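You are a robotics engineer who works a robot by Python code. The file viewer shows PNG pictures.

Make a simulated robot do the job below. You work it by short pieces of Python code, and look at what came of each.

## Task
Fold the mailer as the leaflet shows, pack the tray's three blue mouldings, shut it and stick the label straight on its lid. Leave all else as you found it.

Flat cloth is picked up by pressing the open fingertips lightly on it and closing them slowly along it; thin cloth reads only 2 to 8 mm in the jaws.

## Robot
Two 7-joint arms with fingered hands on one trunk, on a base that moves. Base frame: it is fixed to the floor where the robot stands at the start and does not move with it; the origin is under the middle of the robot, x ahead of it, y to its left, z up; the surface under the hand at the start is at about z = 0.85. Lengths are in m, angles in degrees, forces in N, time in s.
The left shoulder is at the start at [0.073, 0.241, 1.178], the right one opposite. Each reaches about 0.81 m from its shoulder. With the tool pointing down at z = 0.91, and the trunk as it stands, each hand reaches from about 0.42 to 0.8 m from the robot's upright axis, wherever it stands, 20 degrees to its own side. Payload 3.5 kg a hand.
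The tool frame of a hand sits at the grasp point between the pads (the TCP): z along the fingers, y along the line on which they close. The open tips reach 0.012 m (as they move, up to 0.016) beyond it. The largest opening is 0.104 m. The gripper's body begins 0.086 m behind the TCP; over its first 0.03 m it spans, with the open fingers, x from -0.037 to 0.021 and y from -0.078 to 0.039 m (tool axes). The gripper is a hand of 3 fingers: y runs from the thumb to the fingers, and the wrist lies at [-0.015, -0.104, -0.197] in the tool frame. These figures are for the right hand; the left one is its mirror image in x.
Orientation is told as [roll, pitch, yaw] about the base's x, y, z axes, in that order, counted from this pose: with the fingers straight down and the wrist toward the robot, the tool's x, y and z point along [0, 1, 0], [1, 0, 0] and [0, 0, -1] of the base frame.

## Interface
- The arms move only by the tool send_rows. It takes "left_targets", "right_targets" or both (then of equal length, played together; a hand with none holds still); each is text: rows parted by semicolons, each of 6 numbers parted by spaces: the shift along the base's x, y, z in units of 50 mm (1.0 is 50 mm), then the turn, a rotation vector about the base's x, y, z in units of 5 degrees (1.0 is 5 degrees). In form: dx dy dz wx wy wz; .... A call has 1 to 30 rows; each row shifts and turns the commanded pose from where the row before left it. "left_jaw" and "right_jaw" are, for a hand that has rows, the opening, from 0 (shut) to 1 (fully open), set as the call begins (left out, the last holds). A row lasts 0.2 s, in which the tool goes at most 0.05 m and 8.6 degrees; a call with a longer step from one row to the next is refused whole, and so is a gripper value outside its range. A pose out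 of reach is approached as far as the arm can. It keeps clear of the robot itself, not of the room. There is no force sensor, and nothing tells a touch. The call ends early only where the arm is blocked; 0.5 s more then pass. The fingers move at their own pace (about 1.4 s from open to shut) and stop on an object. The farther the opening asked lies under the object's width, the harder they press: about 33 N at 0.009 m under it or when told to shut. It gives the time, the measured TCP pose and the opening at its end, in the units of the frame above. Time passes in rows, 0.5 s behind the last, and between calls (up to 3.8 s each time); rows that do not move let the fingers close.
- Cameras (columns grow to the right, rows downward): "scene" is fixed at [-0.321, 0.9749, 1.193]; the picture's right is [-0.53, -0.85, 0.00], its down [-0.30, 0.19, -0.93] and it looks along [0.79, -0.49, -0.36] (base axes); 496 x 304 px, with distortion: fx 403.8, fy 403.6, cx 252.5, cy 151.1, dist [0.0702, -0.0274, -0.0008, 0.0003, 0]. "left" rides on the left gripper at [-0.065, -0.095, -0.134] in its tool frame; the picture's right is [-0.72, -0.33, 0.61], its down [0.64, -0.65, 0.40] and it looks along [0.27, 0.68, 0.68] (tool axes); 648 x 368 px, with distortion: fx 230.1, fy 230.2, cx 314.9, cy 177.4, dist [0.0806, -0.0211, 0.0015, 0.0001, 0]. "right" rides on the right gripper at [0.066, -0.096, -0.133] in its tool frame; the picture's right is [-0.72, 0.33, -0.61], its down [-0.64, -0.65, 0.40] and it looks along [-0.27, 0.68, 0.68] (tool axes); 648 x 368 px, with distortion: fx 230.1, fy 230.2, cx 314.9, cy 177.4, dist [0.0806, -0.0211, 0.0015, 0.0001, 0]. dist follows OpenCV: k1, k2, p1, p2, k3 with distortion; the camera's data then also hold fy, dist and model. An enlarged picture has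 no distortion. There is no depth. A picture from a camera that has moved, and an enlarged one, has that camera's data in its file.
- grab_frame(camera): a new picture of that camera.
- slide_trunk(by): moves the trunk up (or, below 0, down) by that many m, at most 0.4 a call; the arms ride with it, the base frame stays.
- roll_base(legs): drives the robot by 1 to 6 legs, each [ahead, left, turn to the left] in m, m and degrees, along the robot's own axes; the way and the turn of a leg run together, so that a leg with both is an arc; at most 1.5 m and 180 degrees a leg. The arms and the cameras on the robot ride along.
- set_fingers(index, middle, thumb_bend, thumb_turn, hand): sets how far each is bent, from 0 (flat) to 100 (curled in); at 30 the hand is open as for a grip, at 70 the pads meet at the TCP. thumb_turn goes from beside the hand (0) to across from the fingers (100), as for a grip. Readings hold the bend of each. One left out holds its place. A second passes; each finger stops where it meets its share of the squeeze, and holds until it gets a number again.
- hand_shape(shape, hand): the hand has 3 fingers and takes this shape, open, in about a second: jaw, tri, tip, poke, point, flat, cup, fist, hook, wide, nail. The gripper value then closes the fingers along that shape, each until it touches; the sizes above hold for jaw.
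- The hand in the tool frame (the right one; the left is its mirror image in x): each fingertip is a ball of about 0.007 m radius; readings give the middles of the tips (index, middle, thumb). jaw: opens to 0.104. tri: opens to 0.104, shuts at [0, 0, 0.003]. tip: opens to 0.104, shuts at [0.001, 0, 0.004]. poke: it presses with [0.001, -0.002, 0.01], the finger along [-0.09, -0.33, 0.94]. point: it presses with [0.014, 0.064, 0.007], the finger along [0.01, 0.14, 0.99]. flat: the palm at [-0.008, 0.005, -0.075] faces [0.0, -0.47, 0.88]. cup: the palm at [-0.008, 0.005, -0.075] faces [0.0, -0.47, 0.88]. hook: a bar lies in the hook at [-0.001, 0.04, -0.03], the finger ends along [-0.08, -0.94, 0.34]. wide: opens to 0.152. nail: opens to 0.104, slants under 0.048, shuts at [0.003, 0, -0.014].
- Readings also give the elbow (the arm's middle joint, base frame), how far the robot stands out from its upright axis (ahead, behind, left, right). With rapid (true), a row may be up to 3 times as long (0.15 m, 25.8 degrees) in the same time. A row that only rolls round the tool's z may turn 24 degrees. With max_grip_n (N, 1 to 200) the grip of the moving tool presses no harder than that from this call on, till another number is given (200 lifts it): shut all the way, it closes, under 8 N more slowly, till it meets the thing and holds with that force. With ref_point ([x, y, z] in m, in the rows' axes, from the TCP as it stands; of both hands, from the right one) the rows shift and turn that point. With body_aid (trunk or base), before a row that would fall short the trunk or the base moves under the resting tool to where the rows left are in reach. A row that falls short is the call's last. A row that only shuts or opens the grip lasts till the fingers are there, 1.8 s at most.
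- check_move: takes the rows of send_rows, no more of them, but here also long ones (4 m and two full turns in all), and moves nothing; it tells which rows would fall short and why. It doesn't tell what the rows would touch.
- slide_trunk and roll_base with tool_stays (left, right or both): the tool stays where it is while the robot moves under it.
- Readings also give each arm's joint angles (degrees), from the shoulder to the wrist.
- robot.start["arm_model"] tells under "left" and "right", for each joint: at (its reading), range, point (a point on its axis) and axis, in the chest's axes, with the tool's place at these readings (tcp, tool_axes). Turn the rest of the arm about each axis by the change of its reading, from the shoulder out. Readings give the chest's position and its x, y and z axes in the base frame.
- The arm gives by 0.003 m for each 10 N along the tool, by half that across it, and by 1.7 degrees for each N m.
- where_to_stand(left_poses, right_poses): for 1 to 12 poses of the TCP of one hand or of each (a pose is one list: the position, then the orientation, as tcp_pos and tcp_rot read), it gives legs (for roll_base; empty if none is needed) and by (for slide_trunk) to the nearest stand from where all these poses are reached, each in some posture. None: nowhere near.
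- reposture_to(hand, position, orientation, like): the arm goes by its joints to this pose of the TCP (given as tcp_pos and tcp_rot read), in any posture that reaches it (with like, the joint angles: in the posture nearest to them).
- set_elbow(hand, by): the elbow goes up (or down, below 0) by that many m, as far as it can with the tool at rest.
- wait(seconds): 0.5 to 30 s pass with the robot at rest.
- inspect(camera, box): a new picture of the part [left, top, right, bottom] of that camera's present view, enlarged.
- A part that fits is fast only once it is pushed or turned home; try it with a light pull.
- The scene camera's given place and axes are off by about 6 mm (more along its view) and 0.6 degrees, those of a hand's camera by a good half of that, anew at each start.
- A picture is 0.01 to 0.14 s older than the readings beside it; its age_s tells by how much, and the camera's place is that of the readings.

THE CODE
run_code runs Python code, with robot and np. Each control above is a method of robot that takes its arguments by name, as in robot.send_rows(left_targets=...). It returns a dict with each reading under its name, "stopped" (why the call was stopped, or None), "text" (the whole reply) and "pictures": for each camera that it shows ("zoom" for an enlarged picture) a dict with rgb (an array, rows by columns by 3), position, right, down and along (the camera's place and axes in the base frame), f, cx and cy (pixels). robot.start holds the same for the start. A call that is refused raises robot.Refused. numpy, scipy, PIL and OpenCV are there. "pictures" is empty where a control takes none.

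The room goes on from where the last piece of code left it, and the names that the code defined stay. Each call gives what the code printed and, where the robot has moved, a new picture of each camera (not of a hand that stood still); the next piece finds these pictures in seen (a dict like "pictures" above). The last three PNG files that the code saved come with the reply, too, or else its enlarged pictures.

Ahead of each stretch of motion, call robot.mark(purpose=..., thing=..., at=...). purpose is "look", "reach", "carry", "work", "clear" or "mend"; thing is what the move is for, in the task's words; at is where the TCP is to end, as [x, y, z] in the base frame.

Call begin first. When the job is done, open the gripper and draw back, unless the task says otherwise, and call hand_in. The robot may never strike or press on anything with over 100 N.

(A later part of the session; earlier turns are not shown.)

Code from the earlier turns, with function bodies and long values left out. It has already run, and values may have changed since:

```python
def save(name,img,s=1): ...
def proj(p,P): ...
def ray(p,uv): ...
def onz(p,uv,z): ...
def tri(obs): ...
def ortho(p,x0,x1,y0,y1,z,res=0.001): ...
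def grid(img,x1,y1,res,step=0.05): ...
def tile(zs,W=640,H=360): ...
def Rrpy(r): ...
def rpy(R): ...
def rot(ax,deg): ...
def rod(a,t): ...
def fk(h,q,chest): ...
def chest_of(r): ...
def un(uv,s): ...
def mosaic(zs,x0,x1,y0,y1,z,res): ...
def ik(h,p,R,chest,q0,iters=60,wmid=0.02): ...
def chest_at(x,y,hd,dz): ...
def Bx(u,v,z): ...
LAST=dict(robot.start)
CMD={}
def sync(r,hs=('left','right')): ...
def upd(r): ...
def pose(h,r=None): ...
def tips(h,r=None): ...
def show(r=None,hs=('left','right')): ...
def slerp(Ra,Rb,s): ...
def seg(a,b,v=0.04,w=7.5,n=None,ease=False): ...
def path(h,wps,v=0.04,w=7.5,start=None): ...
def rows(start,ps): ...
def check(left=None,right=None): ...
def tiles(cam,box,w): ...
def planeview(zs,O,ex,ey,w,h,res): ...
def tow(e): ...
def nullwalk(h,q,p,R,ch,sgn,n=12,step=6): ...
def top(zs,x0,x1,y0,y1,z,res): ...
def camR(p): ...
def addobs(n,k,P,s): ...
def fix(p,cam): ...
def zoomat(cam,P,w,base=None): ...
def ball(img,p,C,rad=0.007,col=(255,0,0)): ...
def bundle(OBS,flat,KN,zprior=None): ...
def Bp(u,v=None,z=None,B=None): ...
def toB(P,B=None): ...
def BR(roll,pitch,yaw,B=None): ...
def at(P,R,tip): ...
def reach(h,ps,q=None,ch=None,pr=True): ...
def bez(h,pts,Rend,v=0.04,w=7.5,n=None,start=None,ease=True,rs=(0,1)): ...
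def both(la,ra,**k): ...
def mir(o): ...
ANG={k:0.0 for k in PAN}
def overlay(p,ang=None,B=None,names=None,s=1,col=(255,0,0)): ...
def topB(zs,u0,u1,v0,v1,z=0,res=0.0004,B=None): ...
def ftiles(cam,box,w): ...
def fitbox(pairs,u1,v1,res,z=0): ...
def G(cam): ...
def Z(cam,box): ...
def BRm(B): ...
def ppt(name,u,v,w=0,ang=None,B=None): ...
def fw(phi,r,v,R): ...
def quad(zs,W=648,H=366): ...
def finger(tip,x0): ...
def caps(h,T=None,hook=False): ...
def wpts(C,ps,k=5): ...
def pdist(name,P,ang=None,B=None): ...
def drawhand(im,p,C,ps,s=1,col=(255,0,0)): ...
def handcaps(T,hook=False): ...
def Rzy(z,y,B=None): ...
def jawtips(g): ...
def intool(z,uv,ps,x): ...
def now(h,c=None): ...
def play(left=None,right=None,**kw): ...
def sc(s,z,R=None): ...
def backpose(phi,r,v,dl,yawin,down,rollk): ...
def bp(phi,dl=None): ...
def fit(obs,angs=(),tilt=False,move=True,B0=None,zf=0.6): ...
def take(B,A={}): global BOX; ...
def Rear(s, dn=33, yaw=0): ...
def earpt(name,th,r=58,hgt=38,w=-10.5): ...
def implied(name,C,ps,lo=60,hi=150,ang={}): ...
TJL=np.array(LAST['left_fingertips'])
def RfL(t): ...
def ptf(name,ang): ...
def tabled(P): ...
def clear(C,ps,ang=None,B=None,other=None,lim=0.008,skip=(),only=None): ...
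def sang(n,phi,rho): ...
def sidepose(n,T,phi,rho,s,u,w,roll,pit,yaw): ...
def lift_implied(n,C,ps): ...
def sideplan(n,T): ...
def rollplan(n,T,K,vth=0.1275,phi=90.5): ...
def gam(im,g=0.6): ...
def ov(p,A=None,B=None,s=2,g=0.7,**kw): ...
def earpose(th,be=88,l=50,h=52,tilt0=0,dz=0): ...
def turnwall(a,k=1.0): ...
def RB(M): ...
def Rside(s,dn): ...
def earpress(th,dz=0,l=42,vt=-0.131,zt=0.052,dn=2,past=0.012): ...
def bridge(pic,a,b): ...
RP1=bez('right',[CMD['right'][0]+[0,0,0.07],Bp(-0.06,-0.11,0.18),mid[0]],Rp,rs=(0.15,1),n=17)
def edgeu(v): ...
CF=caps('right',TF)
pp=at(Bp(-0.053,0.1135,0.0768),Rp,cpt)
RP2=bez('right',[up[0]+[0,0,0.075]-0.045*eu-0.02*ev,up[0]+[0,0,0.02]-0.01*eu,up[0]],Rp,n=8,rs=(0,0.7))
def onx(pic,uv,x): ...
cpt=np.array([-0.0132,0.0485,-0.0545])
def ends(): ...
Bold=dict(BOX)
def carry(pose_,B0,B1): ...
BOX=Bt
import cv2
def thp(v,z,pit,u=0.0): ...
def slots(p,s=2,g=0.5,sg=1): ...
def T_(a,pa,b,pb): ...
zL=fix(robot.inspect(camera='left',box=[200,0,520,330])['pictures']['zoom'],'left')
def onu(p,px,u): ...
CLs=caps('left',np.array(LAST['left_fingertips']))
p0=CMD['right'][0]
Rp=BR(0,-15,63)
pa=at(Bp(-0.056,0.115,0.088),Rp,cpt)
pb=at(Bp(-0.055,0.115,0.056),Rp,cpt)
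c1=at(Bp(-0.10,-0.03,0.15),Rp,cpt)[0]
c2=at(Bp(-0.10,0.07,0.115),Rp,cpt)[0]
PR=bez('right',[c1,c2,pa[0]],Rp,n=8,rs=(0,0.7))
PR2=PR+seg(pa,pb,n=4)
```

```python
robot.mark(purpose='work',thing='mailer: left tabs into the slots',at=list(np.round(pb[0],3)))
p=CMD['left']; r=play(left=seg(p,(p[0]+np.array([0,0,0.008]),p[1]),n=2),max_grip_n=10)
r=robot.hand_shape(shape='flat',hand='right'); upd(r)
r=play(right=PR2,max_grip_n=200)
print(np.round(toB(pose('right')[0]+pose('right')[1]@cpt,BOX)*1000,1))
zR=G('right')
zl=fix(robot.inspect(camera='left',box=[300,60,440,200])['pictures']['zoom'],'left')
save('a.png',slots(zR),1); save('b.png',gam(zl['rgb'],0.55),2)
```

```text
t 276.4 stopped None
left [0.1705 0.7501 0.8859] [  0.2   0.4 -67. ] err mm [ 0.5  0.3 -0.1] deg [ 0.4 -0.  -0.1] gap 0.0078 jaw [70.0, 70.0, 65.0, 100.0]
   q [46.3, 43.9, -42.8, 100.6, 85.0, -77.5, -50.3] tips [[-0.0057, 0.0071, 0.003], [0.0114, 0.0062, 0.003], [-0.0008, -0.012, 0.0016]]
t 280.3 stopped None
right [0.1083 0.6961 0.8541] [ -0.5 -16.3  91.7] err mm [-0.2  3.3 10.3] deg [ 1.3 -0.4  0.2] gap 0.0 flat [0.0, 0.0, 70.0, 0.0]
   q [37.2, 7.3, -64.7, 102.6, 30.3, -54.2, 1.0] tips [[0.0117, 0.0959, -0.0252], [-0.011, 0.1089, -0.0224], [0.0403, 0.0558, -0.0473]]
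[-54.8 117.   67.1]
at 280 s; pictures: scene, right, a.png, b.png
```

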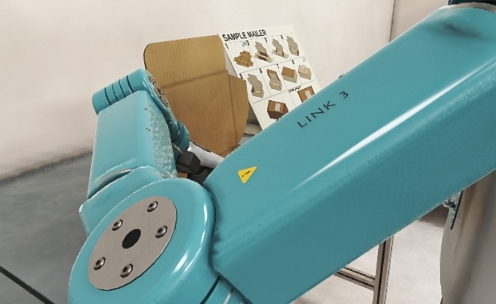

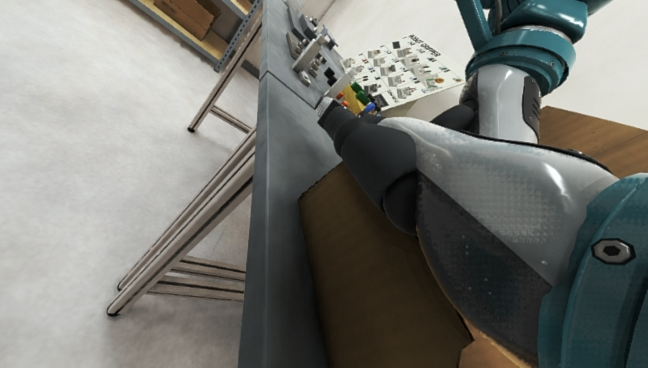

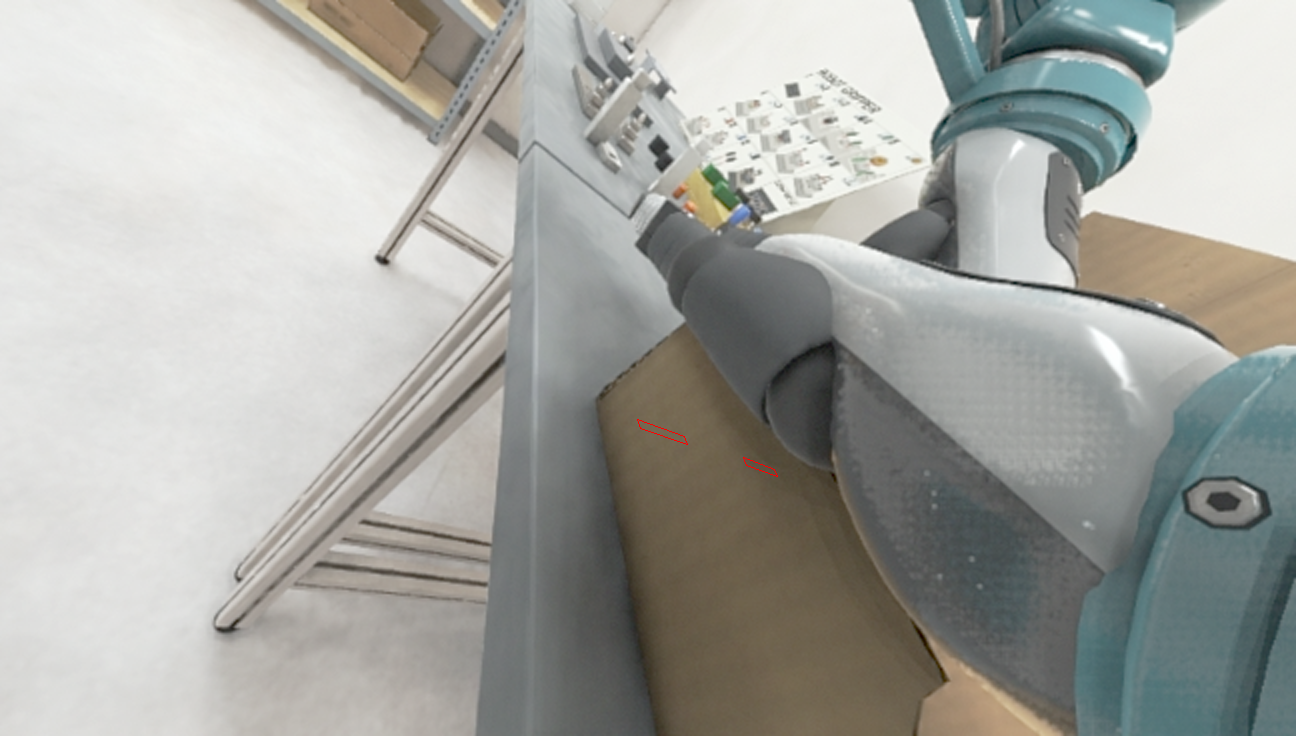

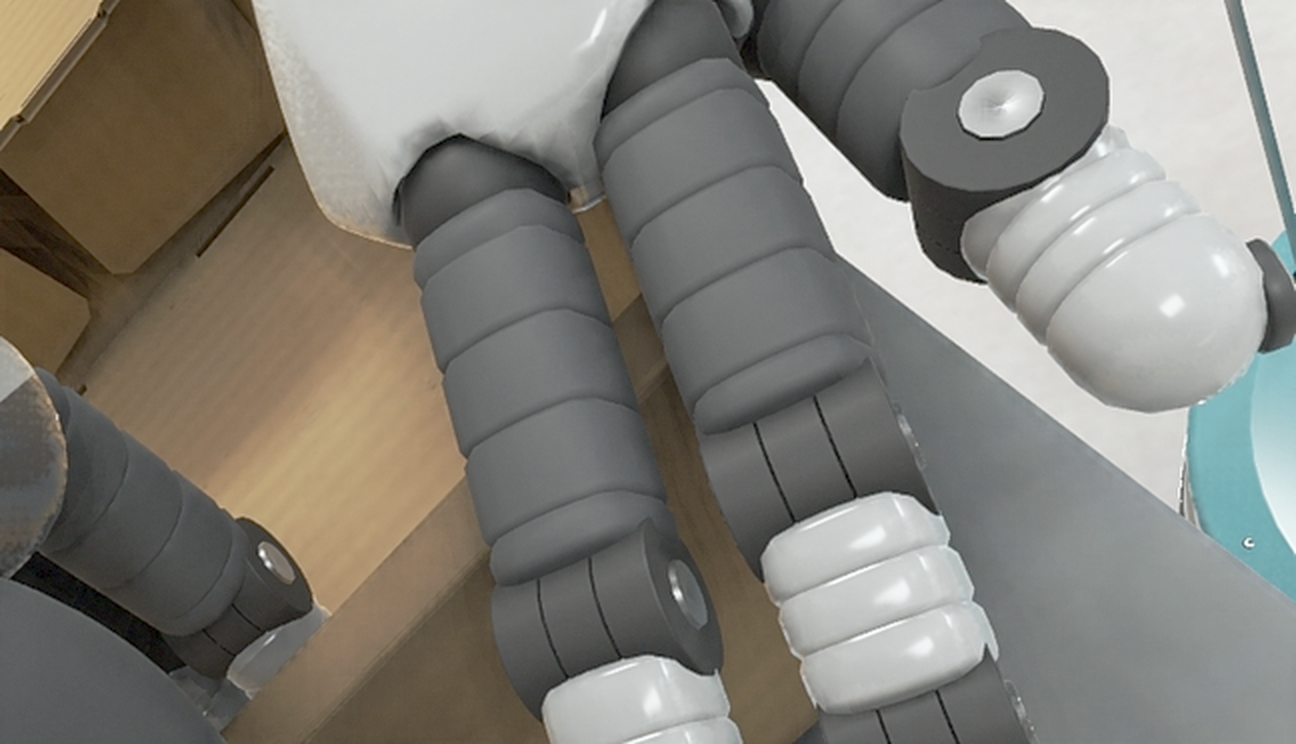

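```python
zL2=fix(robot.inspect(camera='left',box=[200,0,520,330])['pictures']['zoom'],'left')
cr=lambda p: cv2.resize(gam(p['rgb'],0.55)[150:250,230:340],None,fx=6,fy=6,interpolation=cv2.INTER_CUBIC)
save('a.png',np.hstack([cr(zL),cr(zL2)]),1)
TP=np.array([[0.002,0.000,0.003],[-0.011,0.0,-0.04],[0.005,-0.005,-0.04]])
CP=[c for c in caps('right',jawtips(0.0)) if not c[0].startswith(('thumb2','thumb3','middle2','middle3'))]
CP+=[('curl',np.array([-0.012,0.028,-0.032]),np.array([-0.012,0.0,-0.035]),0.011),('th',np.array([0.003,-0.035,-0.06]),np.array([0.003,-0.005,-0.03]),0.012)]
fd=np.array([-0.09,-0.33,0.94]); tipP=np.array([0.0016,0.0003,0.0034])
out=[]
for yaw in (50,65,80,95):
  for pit in (-25,-15):
    for ro in (-25,-15,15,25):
        R_=BR(ro,pit,yaw); p=at(Bp(-0.055,0.110,0.082),R_,tipP)
        c=clear(CP,p,ANG,BOX,other=(CLs,pose('left')),lim=0.03)
        mo=min([v for k,v in c.items() if k.endswith('other')] or [30])
        d=R_@fd; ang_=np.degrees(np.arccos(-d[2]))
        db=toB(BOX['C']+d,BOX)
        out.append((yaw,pit,ro,mo,round(ang_),np.round(db,2)))
for o in out: 
    if o[3]>0: print(o)
```

```text
(50, -25, -25, 10.6, 29, array([ 0.4 , -0.27, -0.88]))
(50, -25, -15, 5.3, 20, array([ 0.3 , -0.15, -0.94]))
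(50, -15, -25, 7.2, 29, array([ 0.3 , -0.39, -0.87]))
(50, -15, -15, 1.7, 20, array([ 0.2 , -0.28, -0.94]))
(65, -25, -25, 14.4, 29, array([ 0.45, -0.16, -0.88]))
(65, -25, -15, 8.4, 20, array([ 0.33, -0.07, -0.94]))
(65, -15, -25, 13.1, 29, array([ 0.39, -0.3 , -0.87]))
(65, -15, -15, 7.0, 20, array([ 0.26, -0.22, -0.94]))
(80, -25, -25, 17.8, 29, array([ 0.48, -0.04, -0.88]))
(80, -25, -15, 11.1, 20, array([ 0.34,  0.02, -0.94]))
(80, -15, -25, 18.2, 29, array([ 0.45, -0.19, -0.87]))
(80, -15, -15, 11.3, 20, array([ 0.31, -0.15, -0.94]))
(95, -25, -25, 14.2, 29, array([ 0.47,  0.09, -0.88]))
(95, -25, -15, 7.3, 20, array([ 0.32,  0.1 , -0.94]))
(95, -15, -25, 16.1, 29, array([ 0.49, -0.07, -0.87]))
(95, -15, -15, 9.5, 20, array([ 0.34, -0.06, -0.94]))
at 280 s; pictures: a.png
```

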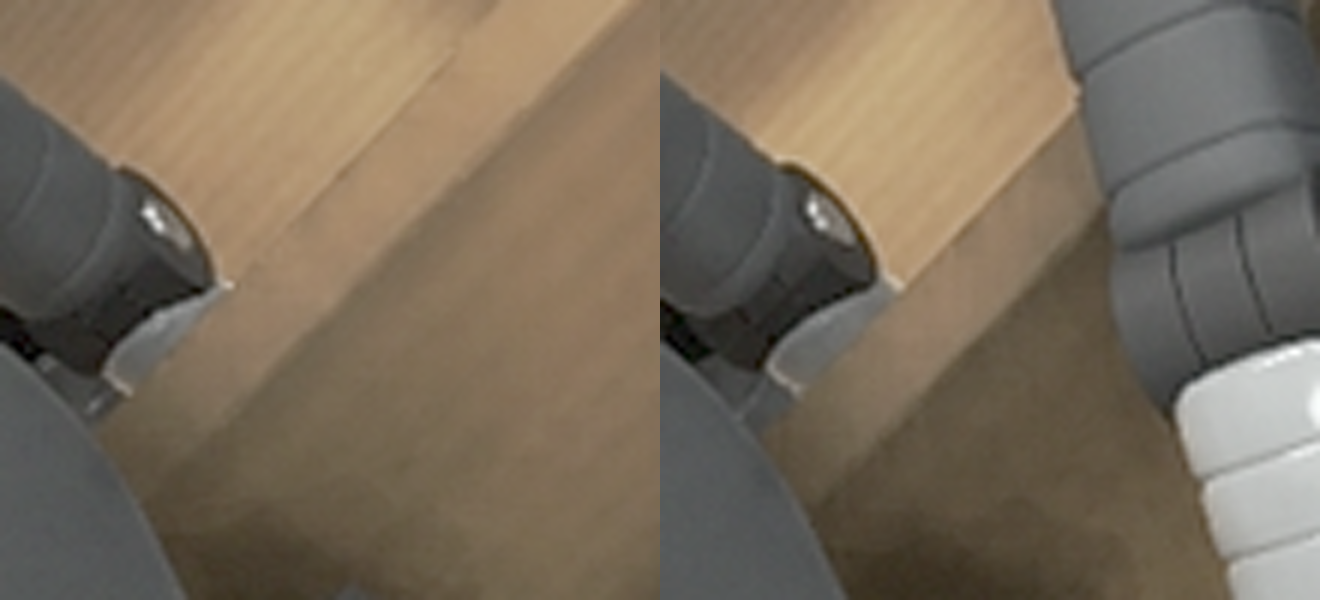

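```python
Rk=BR(-17,-22,76)
pk=at(Bp(-0.055,0.110,0.088),Rk,tipP)
ph=(Bp(-0.085,0.025,0.098),Rk)
p0=CMD['right'][0]
PR=bez('right',[p0+np.array([0,0,0.05]),ph[0]+np.array([-0.01,0.01,-0.01]),ph[0]],Rk,n=5,rs=(0.2,1))
for p in PR: print(np.round(toB(p[0],BOX)*1000),clear(CF,p,ANG,BOX,other=(CLs,pose('left')),lim=0.012))
PR2=bez('right',[Bp(-0.062,0.10,0.102),pk[0]],Rk,n=4,start=ph)
for p in [ph]+PR2: print(np.round(toB(p[0],BOX)*1000),clear(CP,p,ANG,BOX,other=(CLs,pose('left')),lim=0.012))
print(robot.check_move(right_targets=rows(CMD['right'],PR+PR2+[at(Bp(-0.055,0.110,0.065),Rk,tipP)]))['text'])
```

```text
[-82.  88.  13.] {'middle1-feL': 0.7, 'middle2-feL': 4.5, 'index1-outL': 10.1, 'middle1-outL': -1.8, 'middle2-outL': 2.6, 'index1-brL': 9.3, 'middle1-brL': -2.8, 'middle2-brL': 3.6, 'index1-inL': 11.1, 'middle1-inL': 0.5, 'middle2-inL': 8.7}
[-84.  74.  44.] {'middle2-other': 9.6, 'middle3-other': 9.5}
[-86.  52.  73.] {}
[-86.  34.  91.] {}
[-85.  25.  98.] {}
[-85.  25.  98.] {}
[-76.  53.  99.] {}
[-66.  83.  98.] {}
[-58. 102.  95.] {'index3-brL': 11.2}
[-55. 108.  91.] {'index3-outL': 10.2, 'index3-brL': 8.7, 'index3-inL': 10.1, 'middle1-other': 11.8}
every row is in reach
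right fingertips at the last pose, as now bent (base frame): [[0.086, 0.795, 0.978], [0.106, 0.81, 0.987], [0.064, 0.746, 0.975]]
at 280 s; pictures: scene
```

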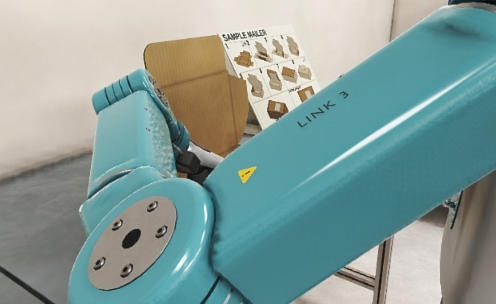

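```python
robot.mark(purpose='mend',thing='mailer: left bridge, press with a fingertip',at=list(np.round(pk[0],3)))
r=play(right=PR)
r=robot.hand_shape(shape='poke',hand='right'); upd(r)
r=play(right=PR2)
print([np.round(toB(t,BOX)*1000,1) for t in tips('right')])
zl=fix(robot.inspect(camera='left',box=[320,70,440,190])['pictures']['zoom'],'left')
zR=G('right')
save('a.png',ov(zR),1); save('b.png',ov(zl),1)
```

```text
t 281.8 stopped None
right [0.1386 0.6324 0.9539] [-17.5 -21.7 104.6] err mm [1.3 0.  2.9] deg [-0.2 -0.5  0. ] gap 0.0 flat [0.0, 0.0, 70.0, 0.0]
   q [42.6, 21.7, -60.7, 125.9, 34.8, -57.9, -5.6] tips [[0.0117, 0.0959, -0.0252], [-0.0105, 0.1062, -0.0186], [0.0403, 0.0558, -0.0473]]
t 283.9 stopped None
right [0.1255 0.722  0.9466] [-17.3 -21.4 104.6] err mm [1.3 2.  2.3] deg [-0.5 -0.4  0.1] gap 0.0 poke [71.0, 93.0, 100.0, 100.0]
   q [46.4, 5.3, -64.6, 108.6, 29.7, -56.7, -5.5] tips [[0.0022, 0.0007, 0.0031], [-0.0088, -0.0038, -0.0473], [0.0061, -0.0025, -0.0413]]
[array([-53.5, 111.6,  90.5]), array([-63.3,  90.4, 136.7]), array([-74.2,  98.2, 127.7])]
at 284 s; pictures: scene, right, a.png, b.png
```

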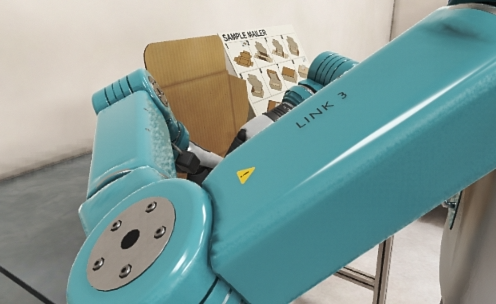

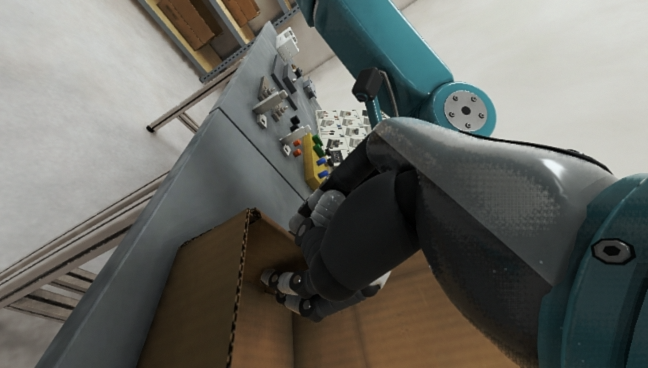

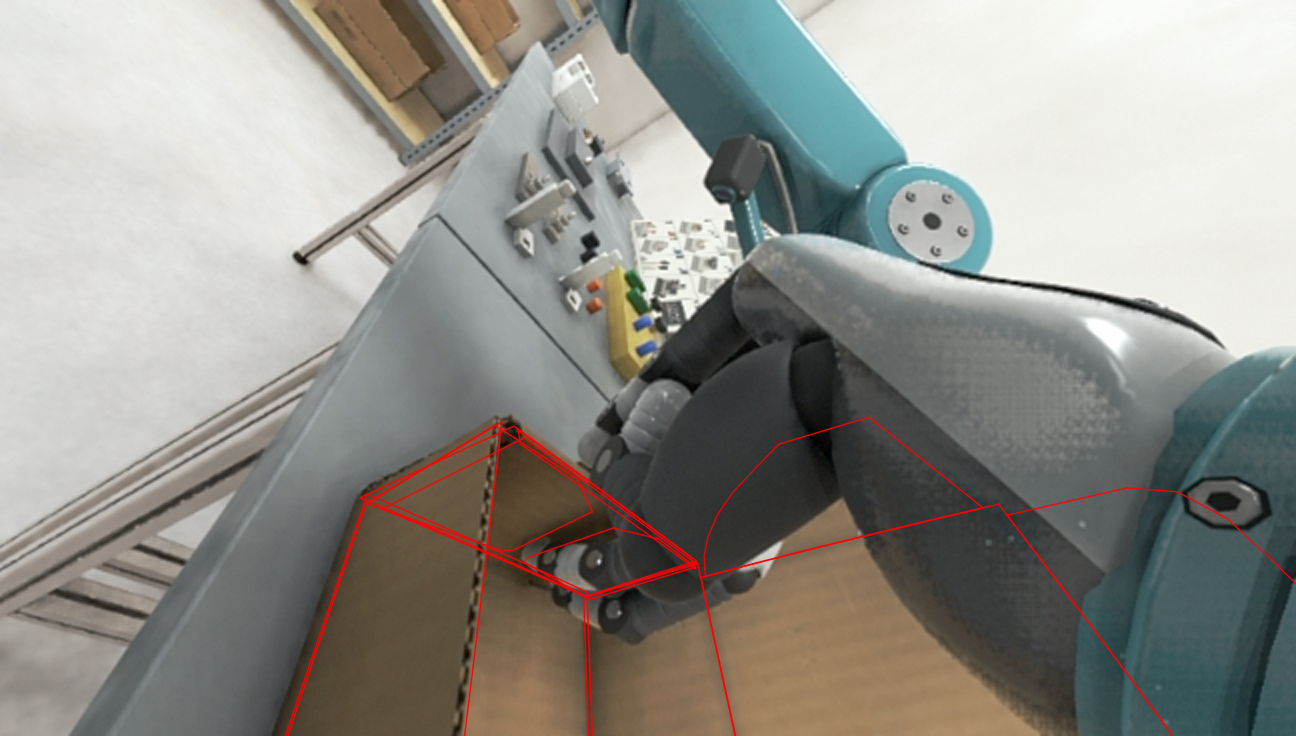

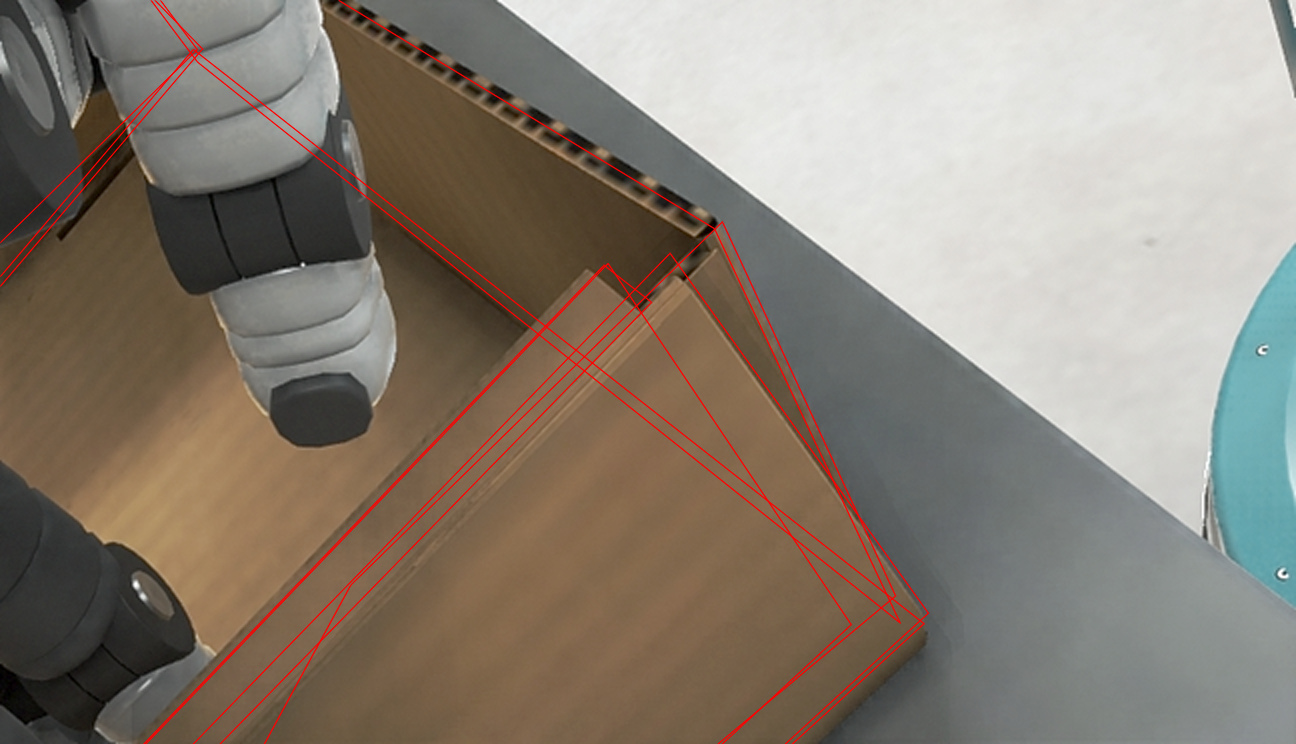

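```python
t0=tips('right')[0]; print(proj(zl,t0)*2, proj(zl,t0-np.array([0,0,0.008]))*2,proj(zl,t0-np.array([0,0,0.015]))*2)
pe=at(Bp(-0.055,0.110,0.076),Rk,tipP)
r=play(right=seg(CMD['right'],pe,n=2))
print([np.round(toB(t,BOX)*1000,1) for t in tips('right')][0])
zl=fix(robot.inspect(camera='left',box=[320,70,440,190])['pictures']['zoom'],'left')
zR=fix(robot.inspect(camera='right',box=[230,190,330,290])['pictures']['zoom'],'right')
save('a.png',gam(zR['rgb'],0.5),2); save('b.png',gam(zl['rgb'],0.6),2)
```

```text
[[337.4307 326.9465]] [[389.1443 377.0136]] [[430.9012 417.441 ]]
t 284.8 stopped None
right [0.1257 0.7212 0.9366] [-17.6 -21.6 104.7] err mm [1.5 1.2 4.3] deg [-0.2 -0.6  0.1] gap 0.0 poke [71.0, 93.0, 100.0, 100.0]
   q [45.1, 5.9, -65.1, 108.1, 28.8, -55.0, -6.0] tips [[0.0022, 0.0007, 0.0031], [-0.0088, -0.0038, -0.0473], [0.0061, -0.0025, -0.0413]]
[-53.7 110.8  80.5]
at 285 s; pictures: scene, right, a.png, b.png
```

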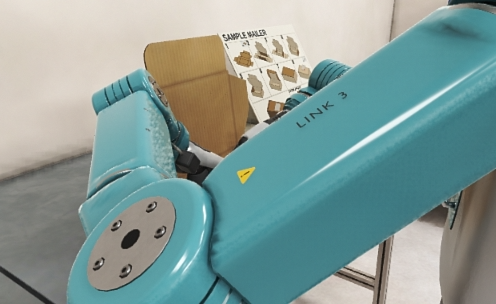

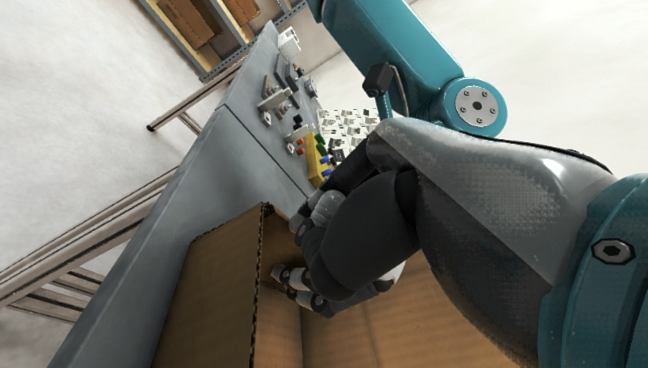

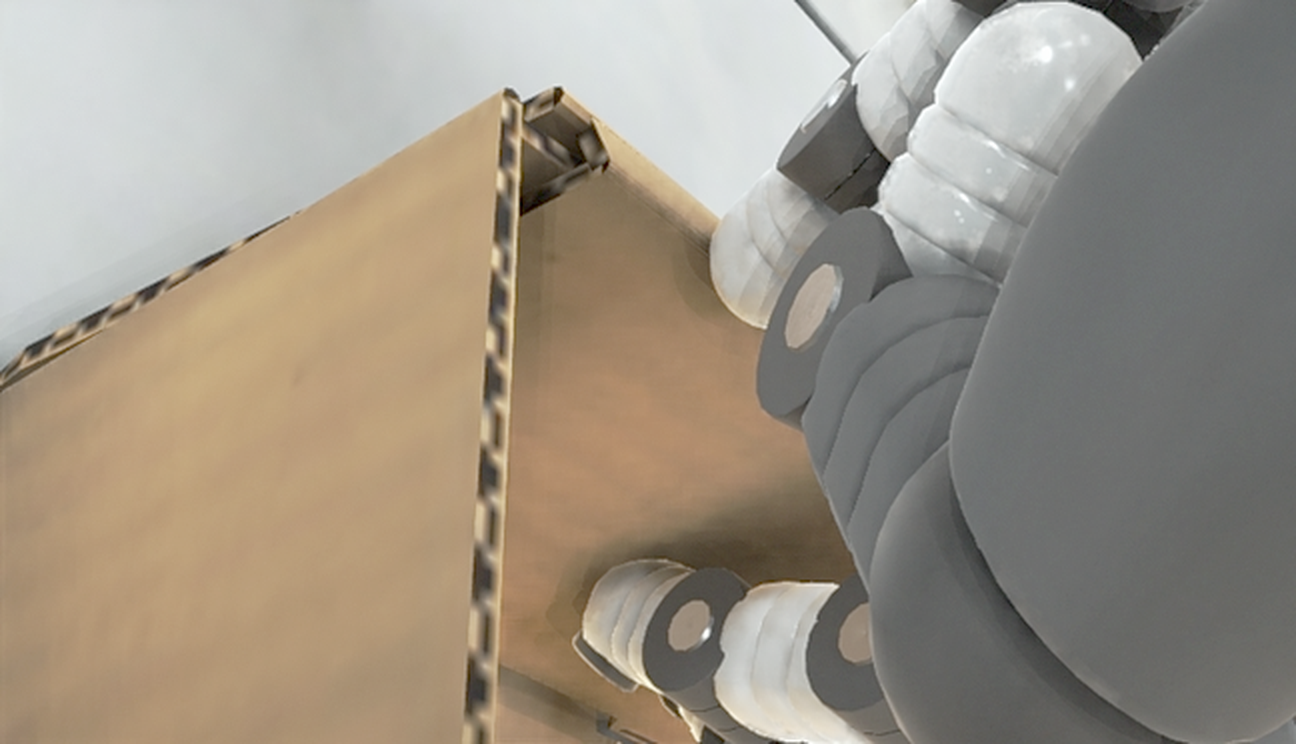

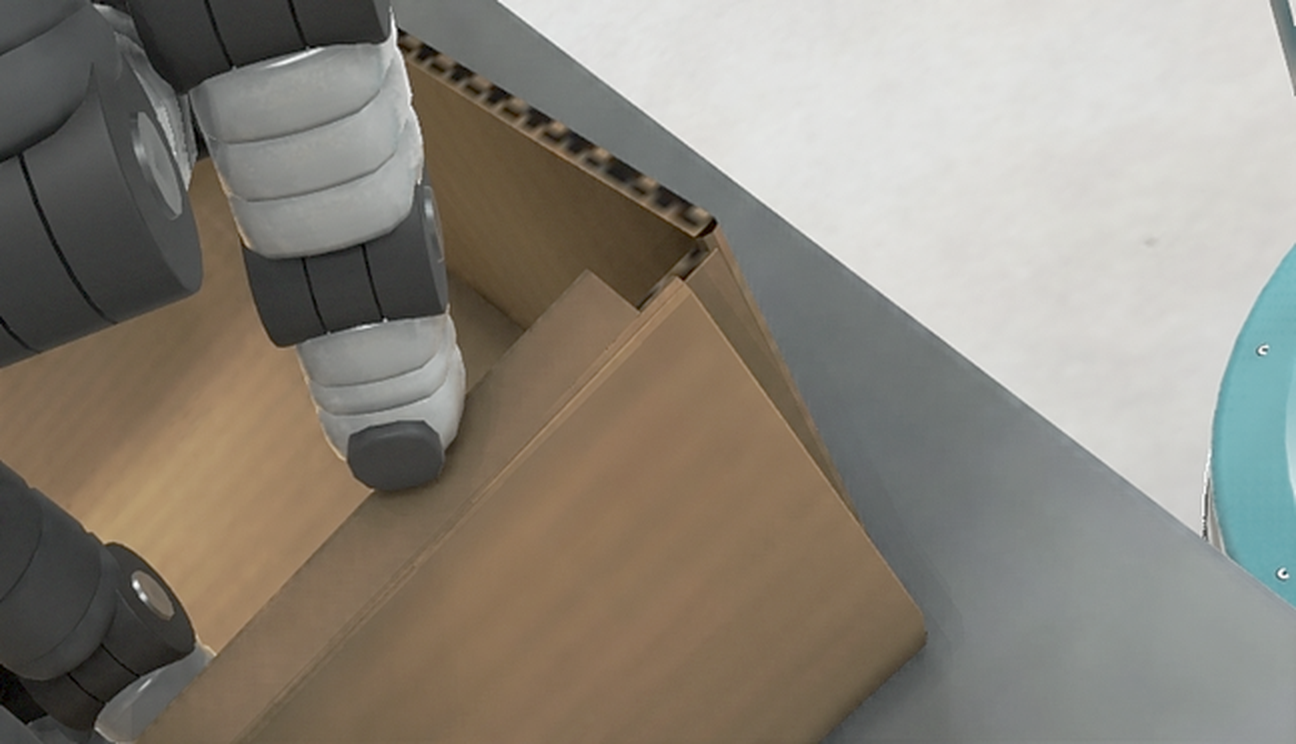

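```python
z0=fix(robot.inspect(camera='right',box=[255,265,305,310])['pictures']['zoom'],'right')
pe=at(Bp(-0.055,0.111,0.063),Rk,tipP)
robot.mark(purpose='work',thing='mailer: left tabs into the slots',at=list(np.round(pe[0],3)))
r=play(right=seg(CMD['right'],pe,n=4))
print([np.round(toB(t,BOX)*1000,1) for t in tips('right')][0])
zl=fix(robot.inspect(camera='left',box=[320,70,440,190])['pictures']['zoom'],'left')
zR=fix(robot.inspect(camera='right',box=[255,265,305,310])['pictures']['zoom'],'right')
save('a.png',np.hstack([gam(z0['rgb'],0.5),gam(zR['rgb'],0.5)]),1); save('b.png',gam(zl['rgb'],0.6),2)
```

```text
t 286.1 stopped None
right [0.1229 0.7224 0.9344] [-17.9 -23.  105. ] err mm [-0.8  1.6 15.1] deg [ 1.2 -0.6  0.3] gap 0.0 poke [67.0, 93.0, 100.0, 100.0]
   q [44.2, 6.2, -65.4, 108.1, 28.2, -53.0, -6.3] tips [[0.001, 0.0047, 0.0044], [-0.0088, -0.0038, -0.0473], [0.0061, -0.0025, -0.0413]]
[-53.1 116.9  79.1]
at 286 s; pictures: scene, right, a.png, b.png
```

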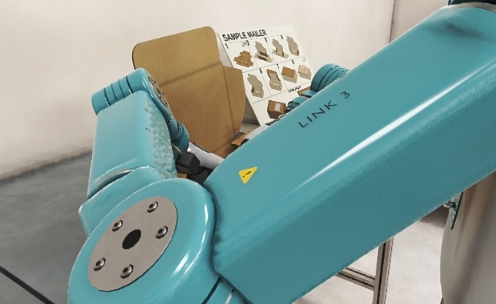

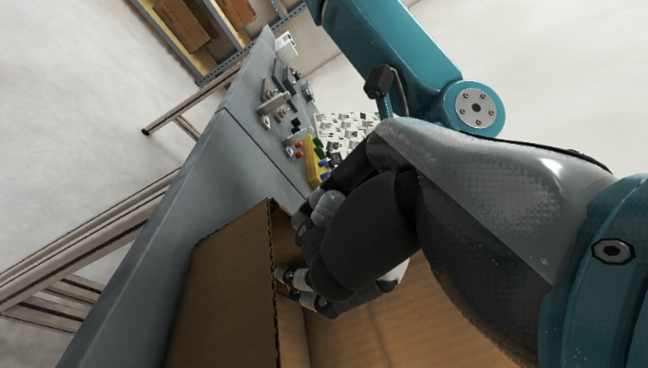

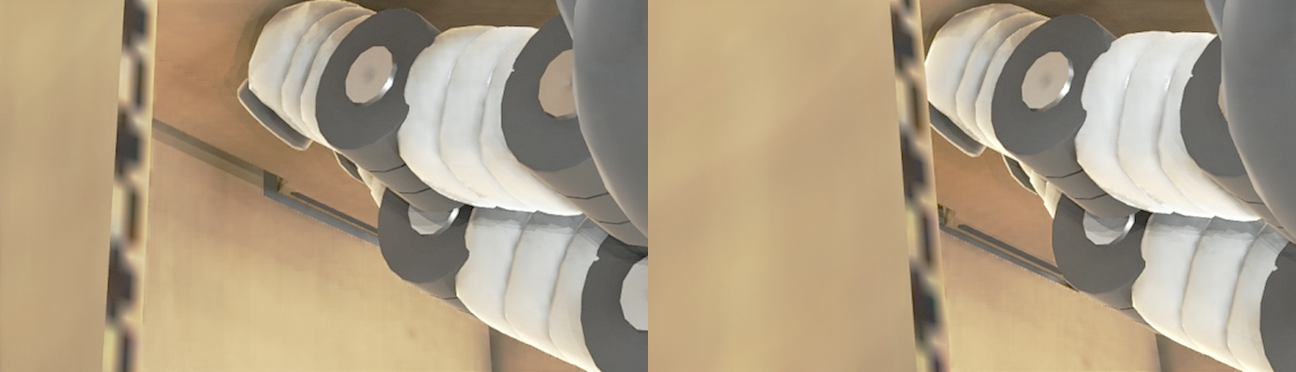

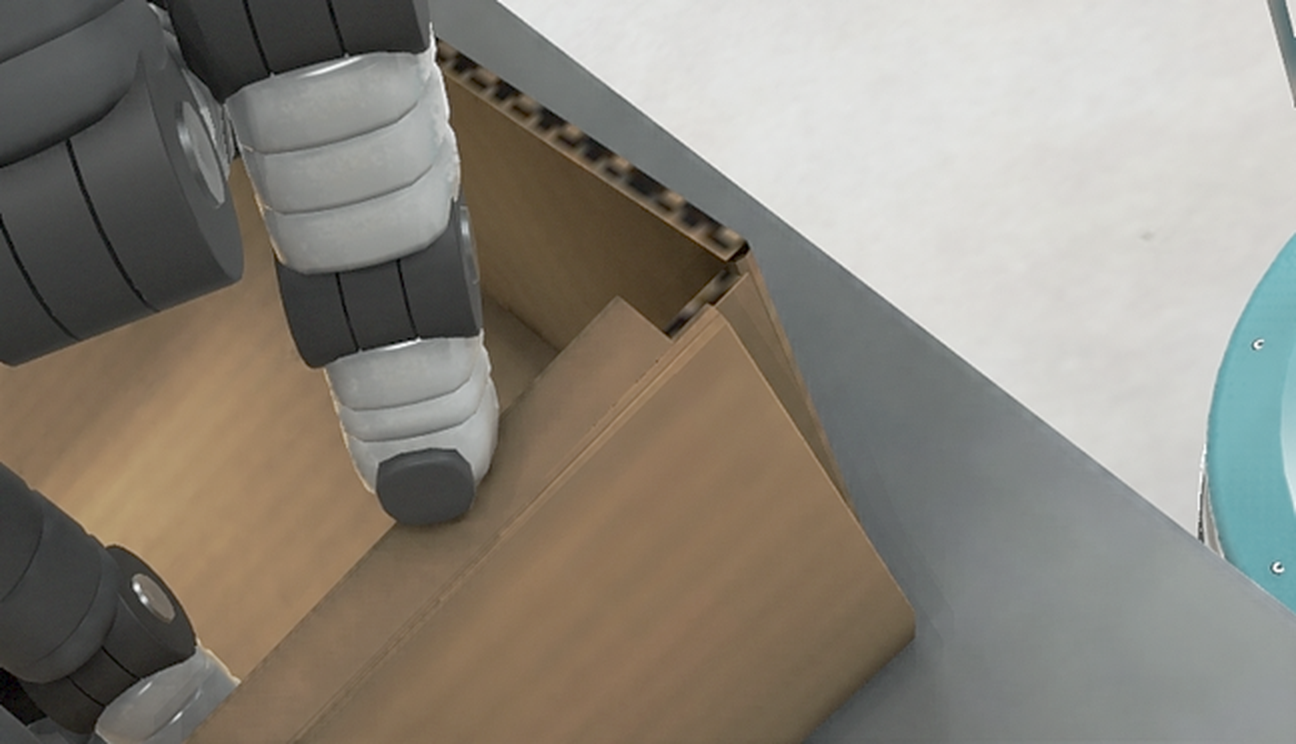

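```python
pe=at(Bp(-0.055,0.105,0.063),Rk,tipP)
r=play(right=seg(CMD['right'],pe,n=2))
print([np.round(toB(t,BOX)*1000,1) for t in tips('right')][0])
zl=fix(robot.inspect(camera='left',box=[320,70,440,190])['pictures']['zoom'],'left')
zR=fix(robot.inspect(camera='right',box=[255,265,305,310])['pictures']['zoom'],'right')
zR2=fix(robot.inspect(camera='right',box=[245,190,305,235])['pictures']['zoom'],'right')
save('a.png',np.hstack([gam(z0['rgb'],0.5),gam(zR['rgb'],0.5)]),1); save('b.png',gam(zl['rgb'],0.6),2); save('c.png',gam(zR2['rgb'],0.5),2)
```

```text
t 287.2 stopped None
right [0.1262 0.7167 0.9346] [-17.9 -23.1 105. ] err mm [-0.4  1.1 15.3] deg [ 1.3 -0.5  0.3] gap 0.0 poke [69.0, 93.0, 100.0, 100.0]
   q [44.1, 7.2, -65.1, 108.9, 28.5, -53.0, -6.4] tips [[0.0021, 0.0038, 0.0034], [-0.0088, -0.0038, -0.0473], [0.0061, -0.0025, -0.0413]]
[-54.5 109.5  79.5]
at 287 s; pictures: scene, right, a.png, b.png, c.png
```

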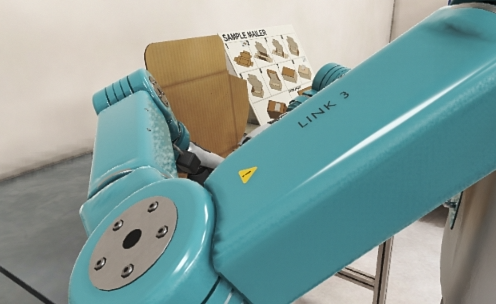

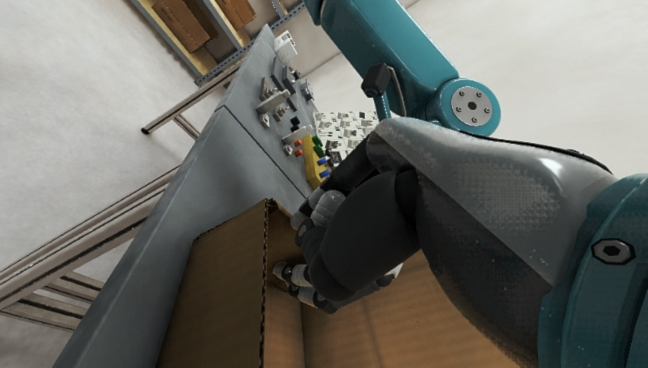

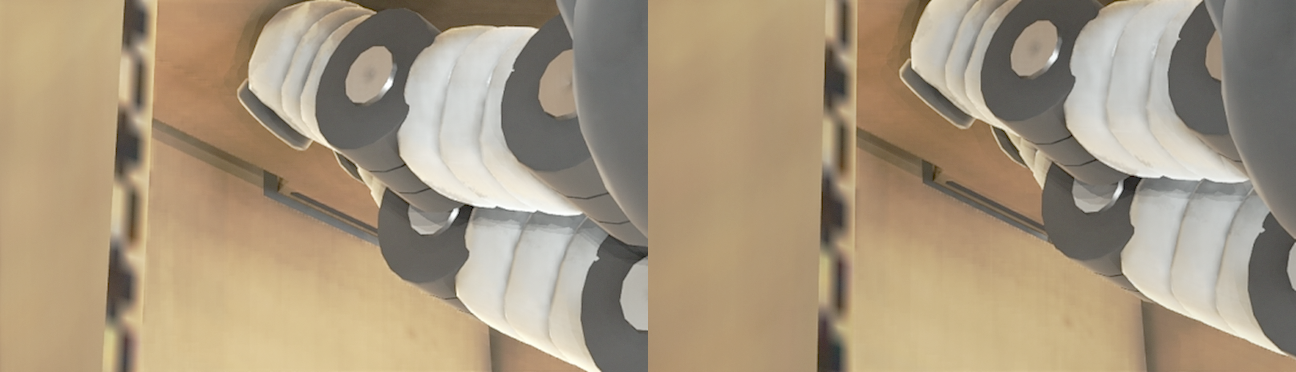

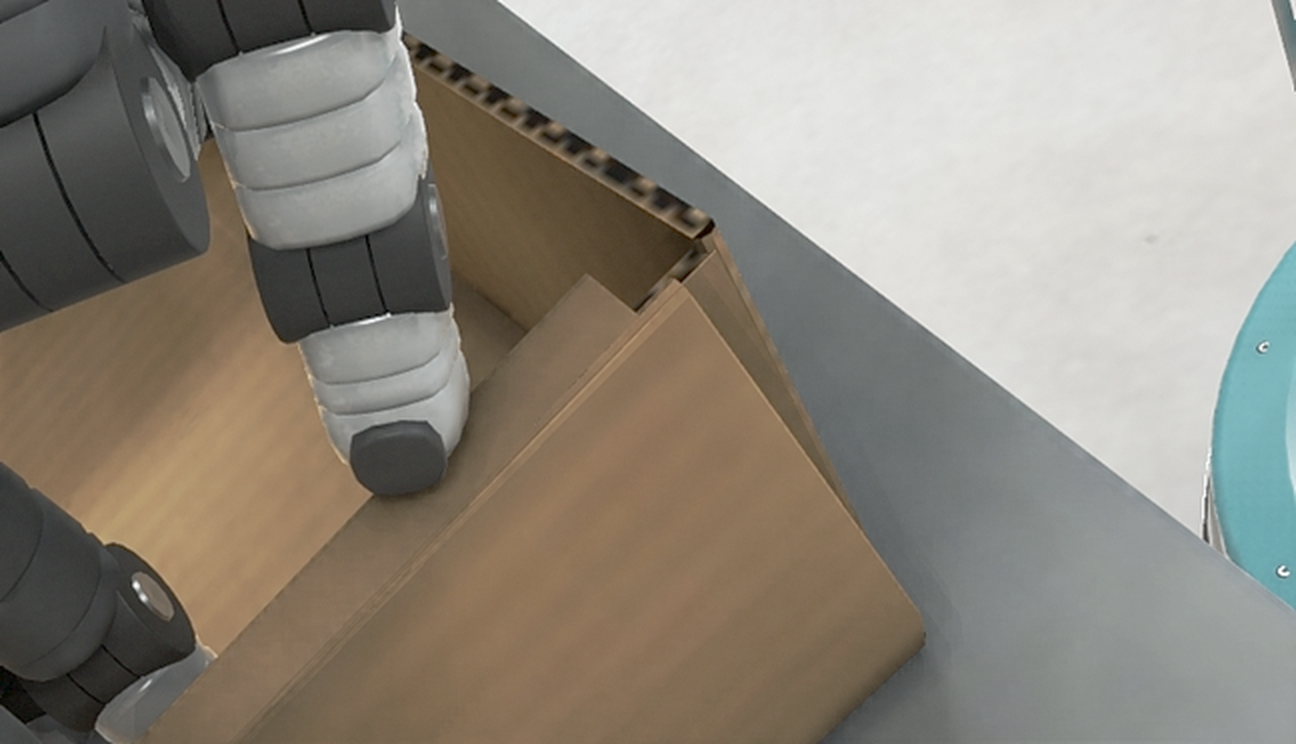

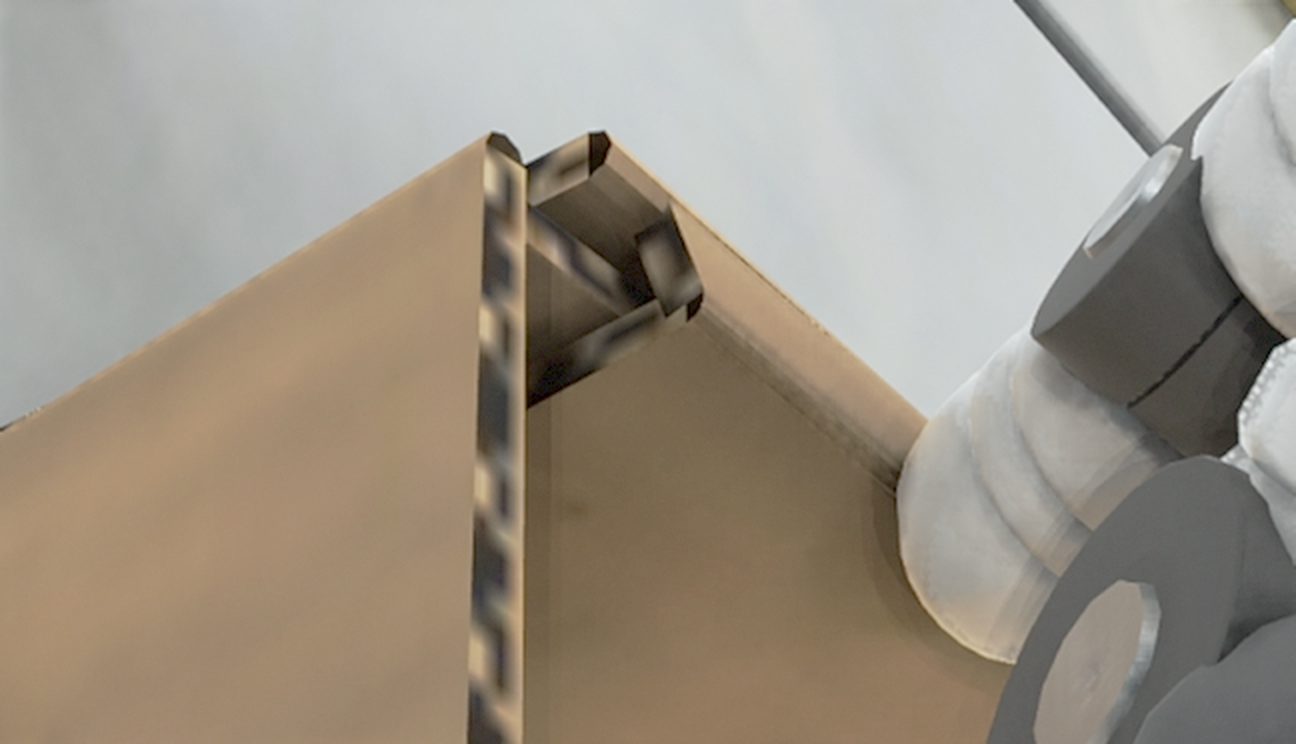

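```python
a=onu(zR2,un((668,205),2),-0.074); b=onu(zR2,un((703,292),2),-0.074)
print(np.round(a,1),np.round(b,1),np.degrees(np.arctan2(b[2]-a[2],a[1]-b[1])))
a=onu(zl,un((637,311),2),-0.074); b=onu(zl,un((586,274),2),-0.074)
print(np.round(a,1),np.round(b,1),np.degrees(np.arctan2(b[2]-a[2],a[1]-b[1])))
r=robot.wait(seconds=20); upd(r); show(r,('right',))
zl=fix(robot.inspect(camera='left',box=[320,70,440,190])['pictures']['zoom'],'left')
zR=fix(robot.inspect(camera='right',box=[268,280,296,300])['pictures']['zoom'],'right')
zR2=fix(robot.inspect(camera='right',box=[245,190,305,235])['pictures']['zoom'],'right')
save('a.png',gam(zR['rgb'],0.5),2); save('b.png',gam(zl['rgb'],0.6),2); save('c.png',gam(zR2['rgb'],0.5),2)
```

```text
[-74.  119.5  72.1] [-74.  113.8  73.8] 16.562442426306596
[-74.  111.7  64.9] [-74.  103.4  65. ] 1.2568198883699546
t 307.2 stopped None
right [0.1216 0.7171 0.9352] [-17.7 -23.1 105.3] err mm [-5.   1.5 15.9] deg [ 1.2 -0.3  0.6] gap 0.0 poke [71.0, 93.0, 100.0, 100.0]
   q [44.1, 7.1, -65.2, 109.2, 28.8, -53.2, -6.3] tips [[0.0017, 0.0008, 0.0035], [-0.0088, -0.0038, -0.0473], [0.0061, -0.0025, -0.0413]]
at 307 s; pictures: scene, right, a.png, b.png, c.png
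```

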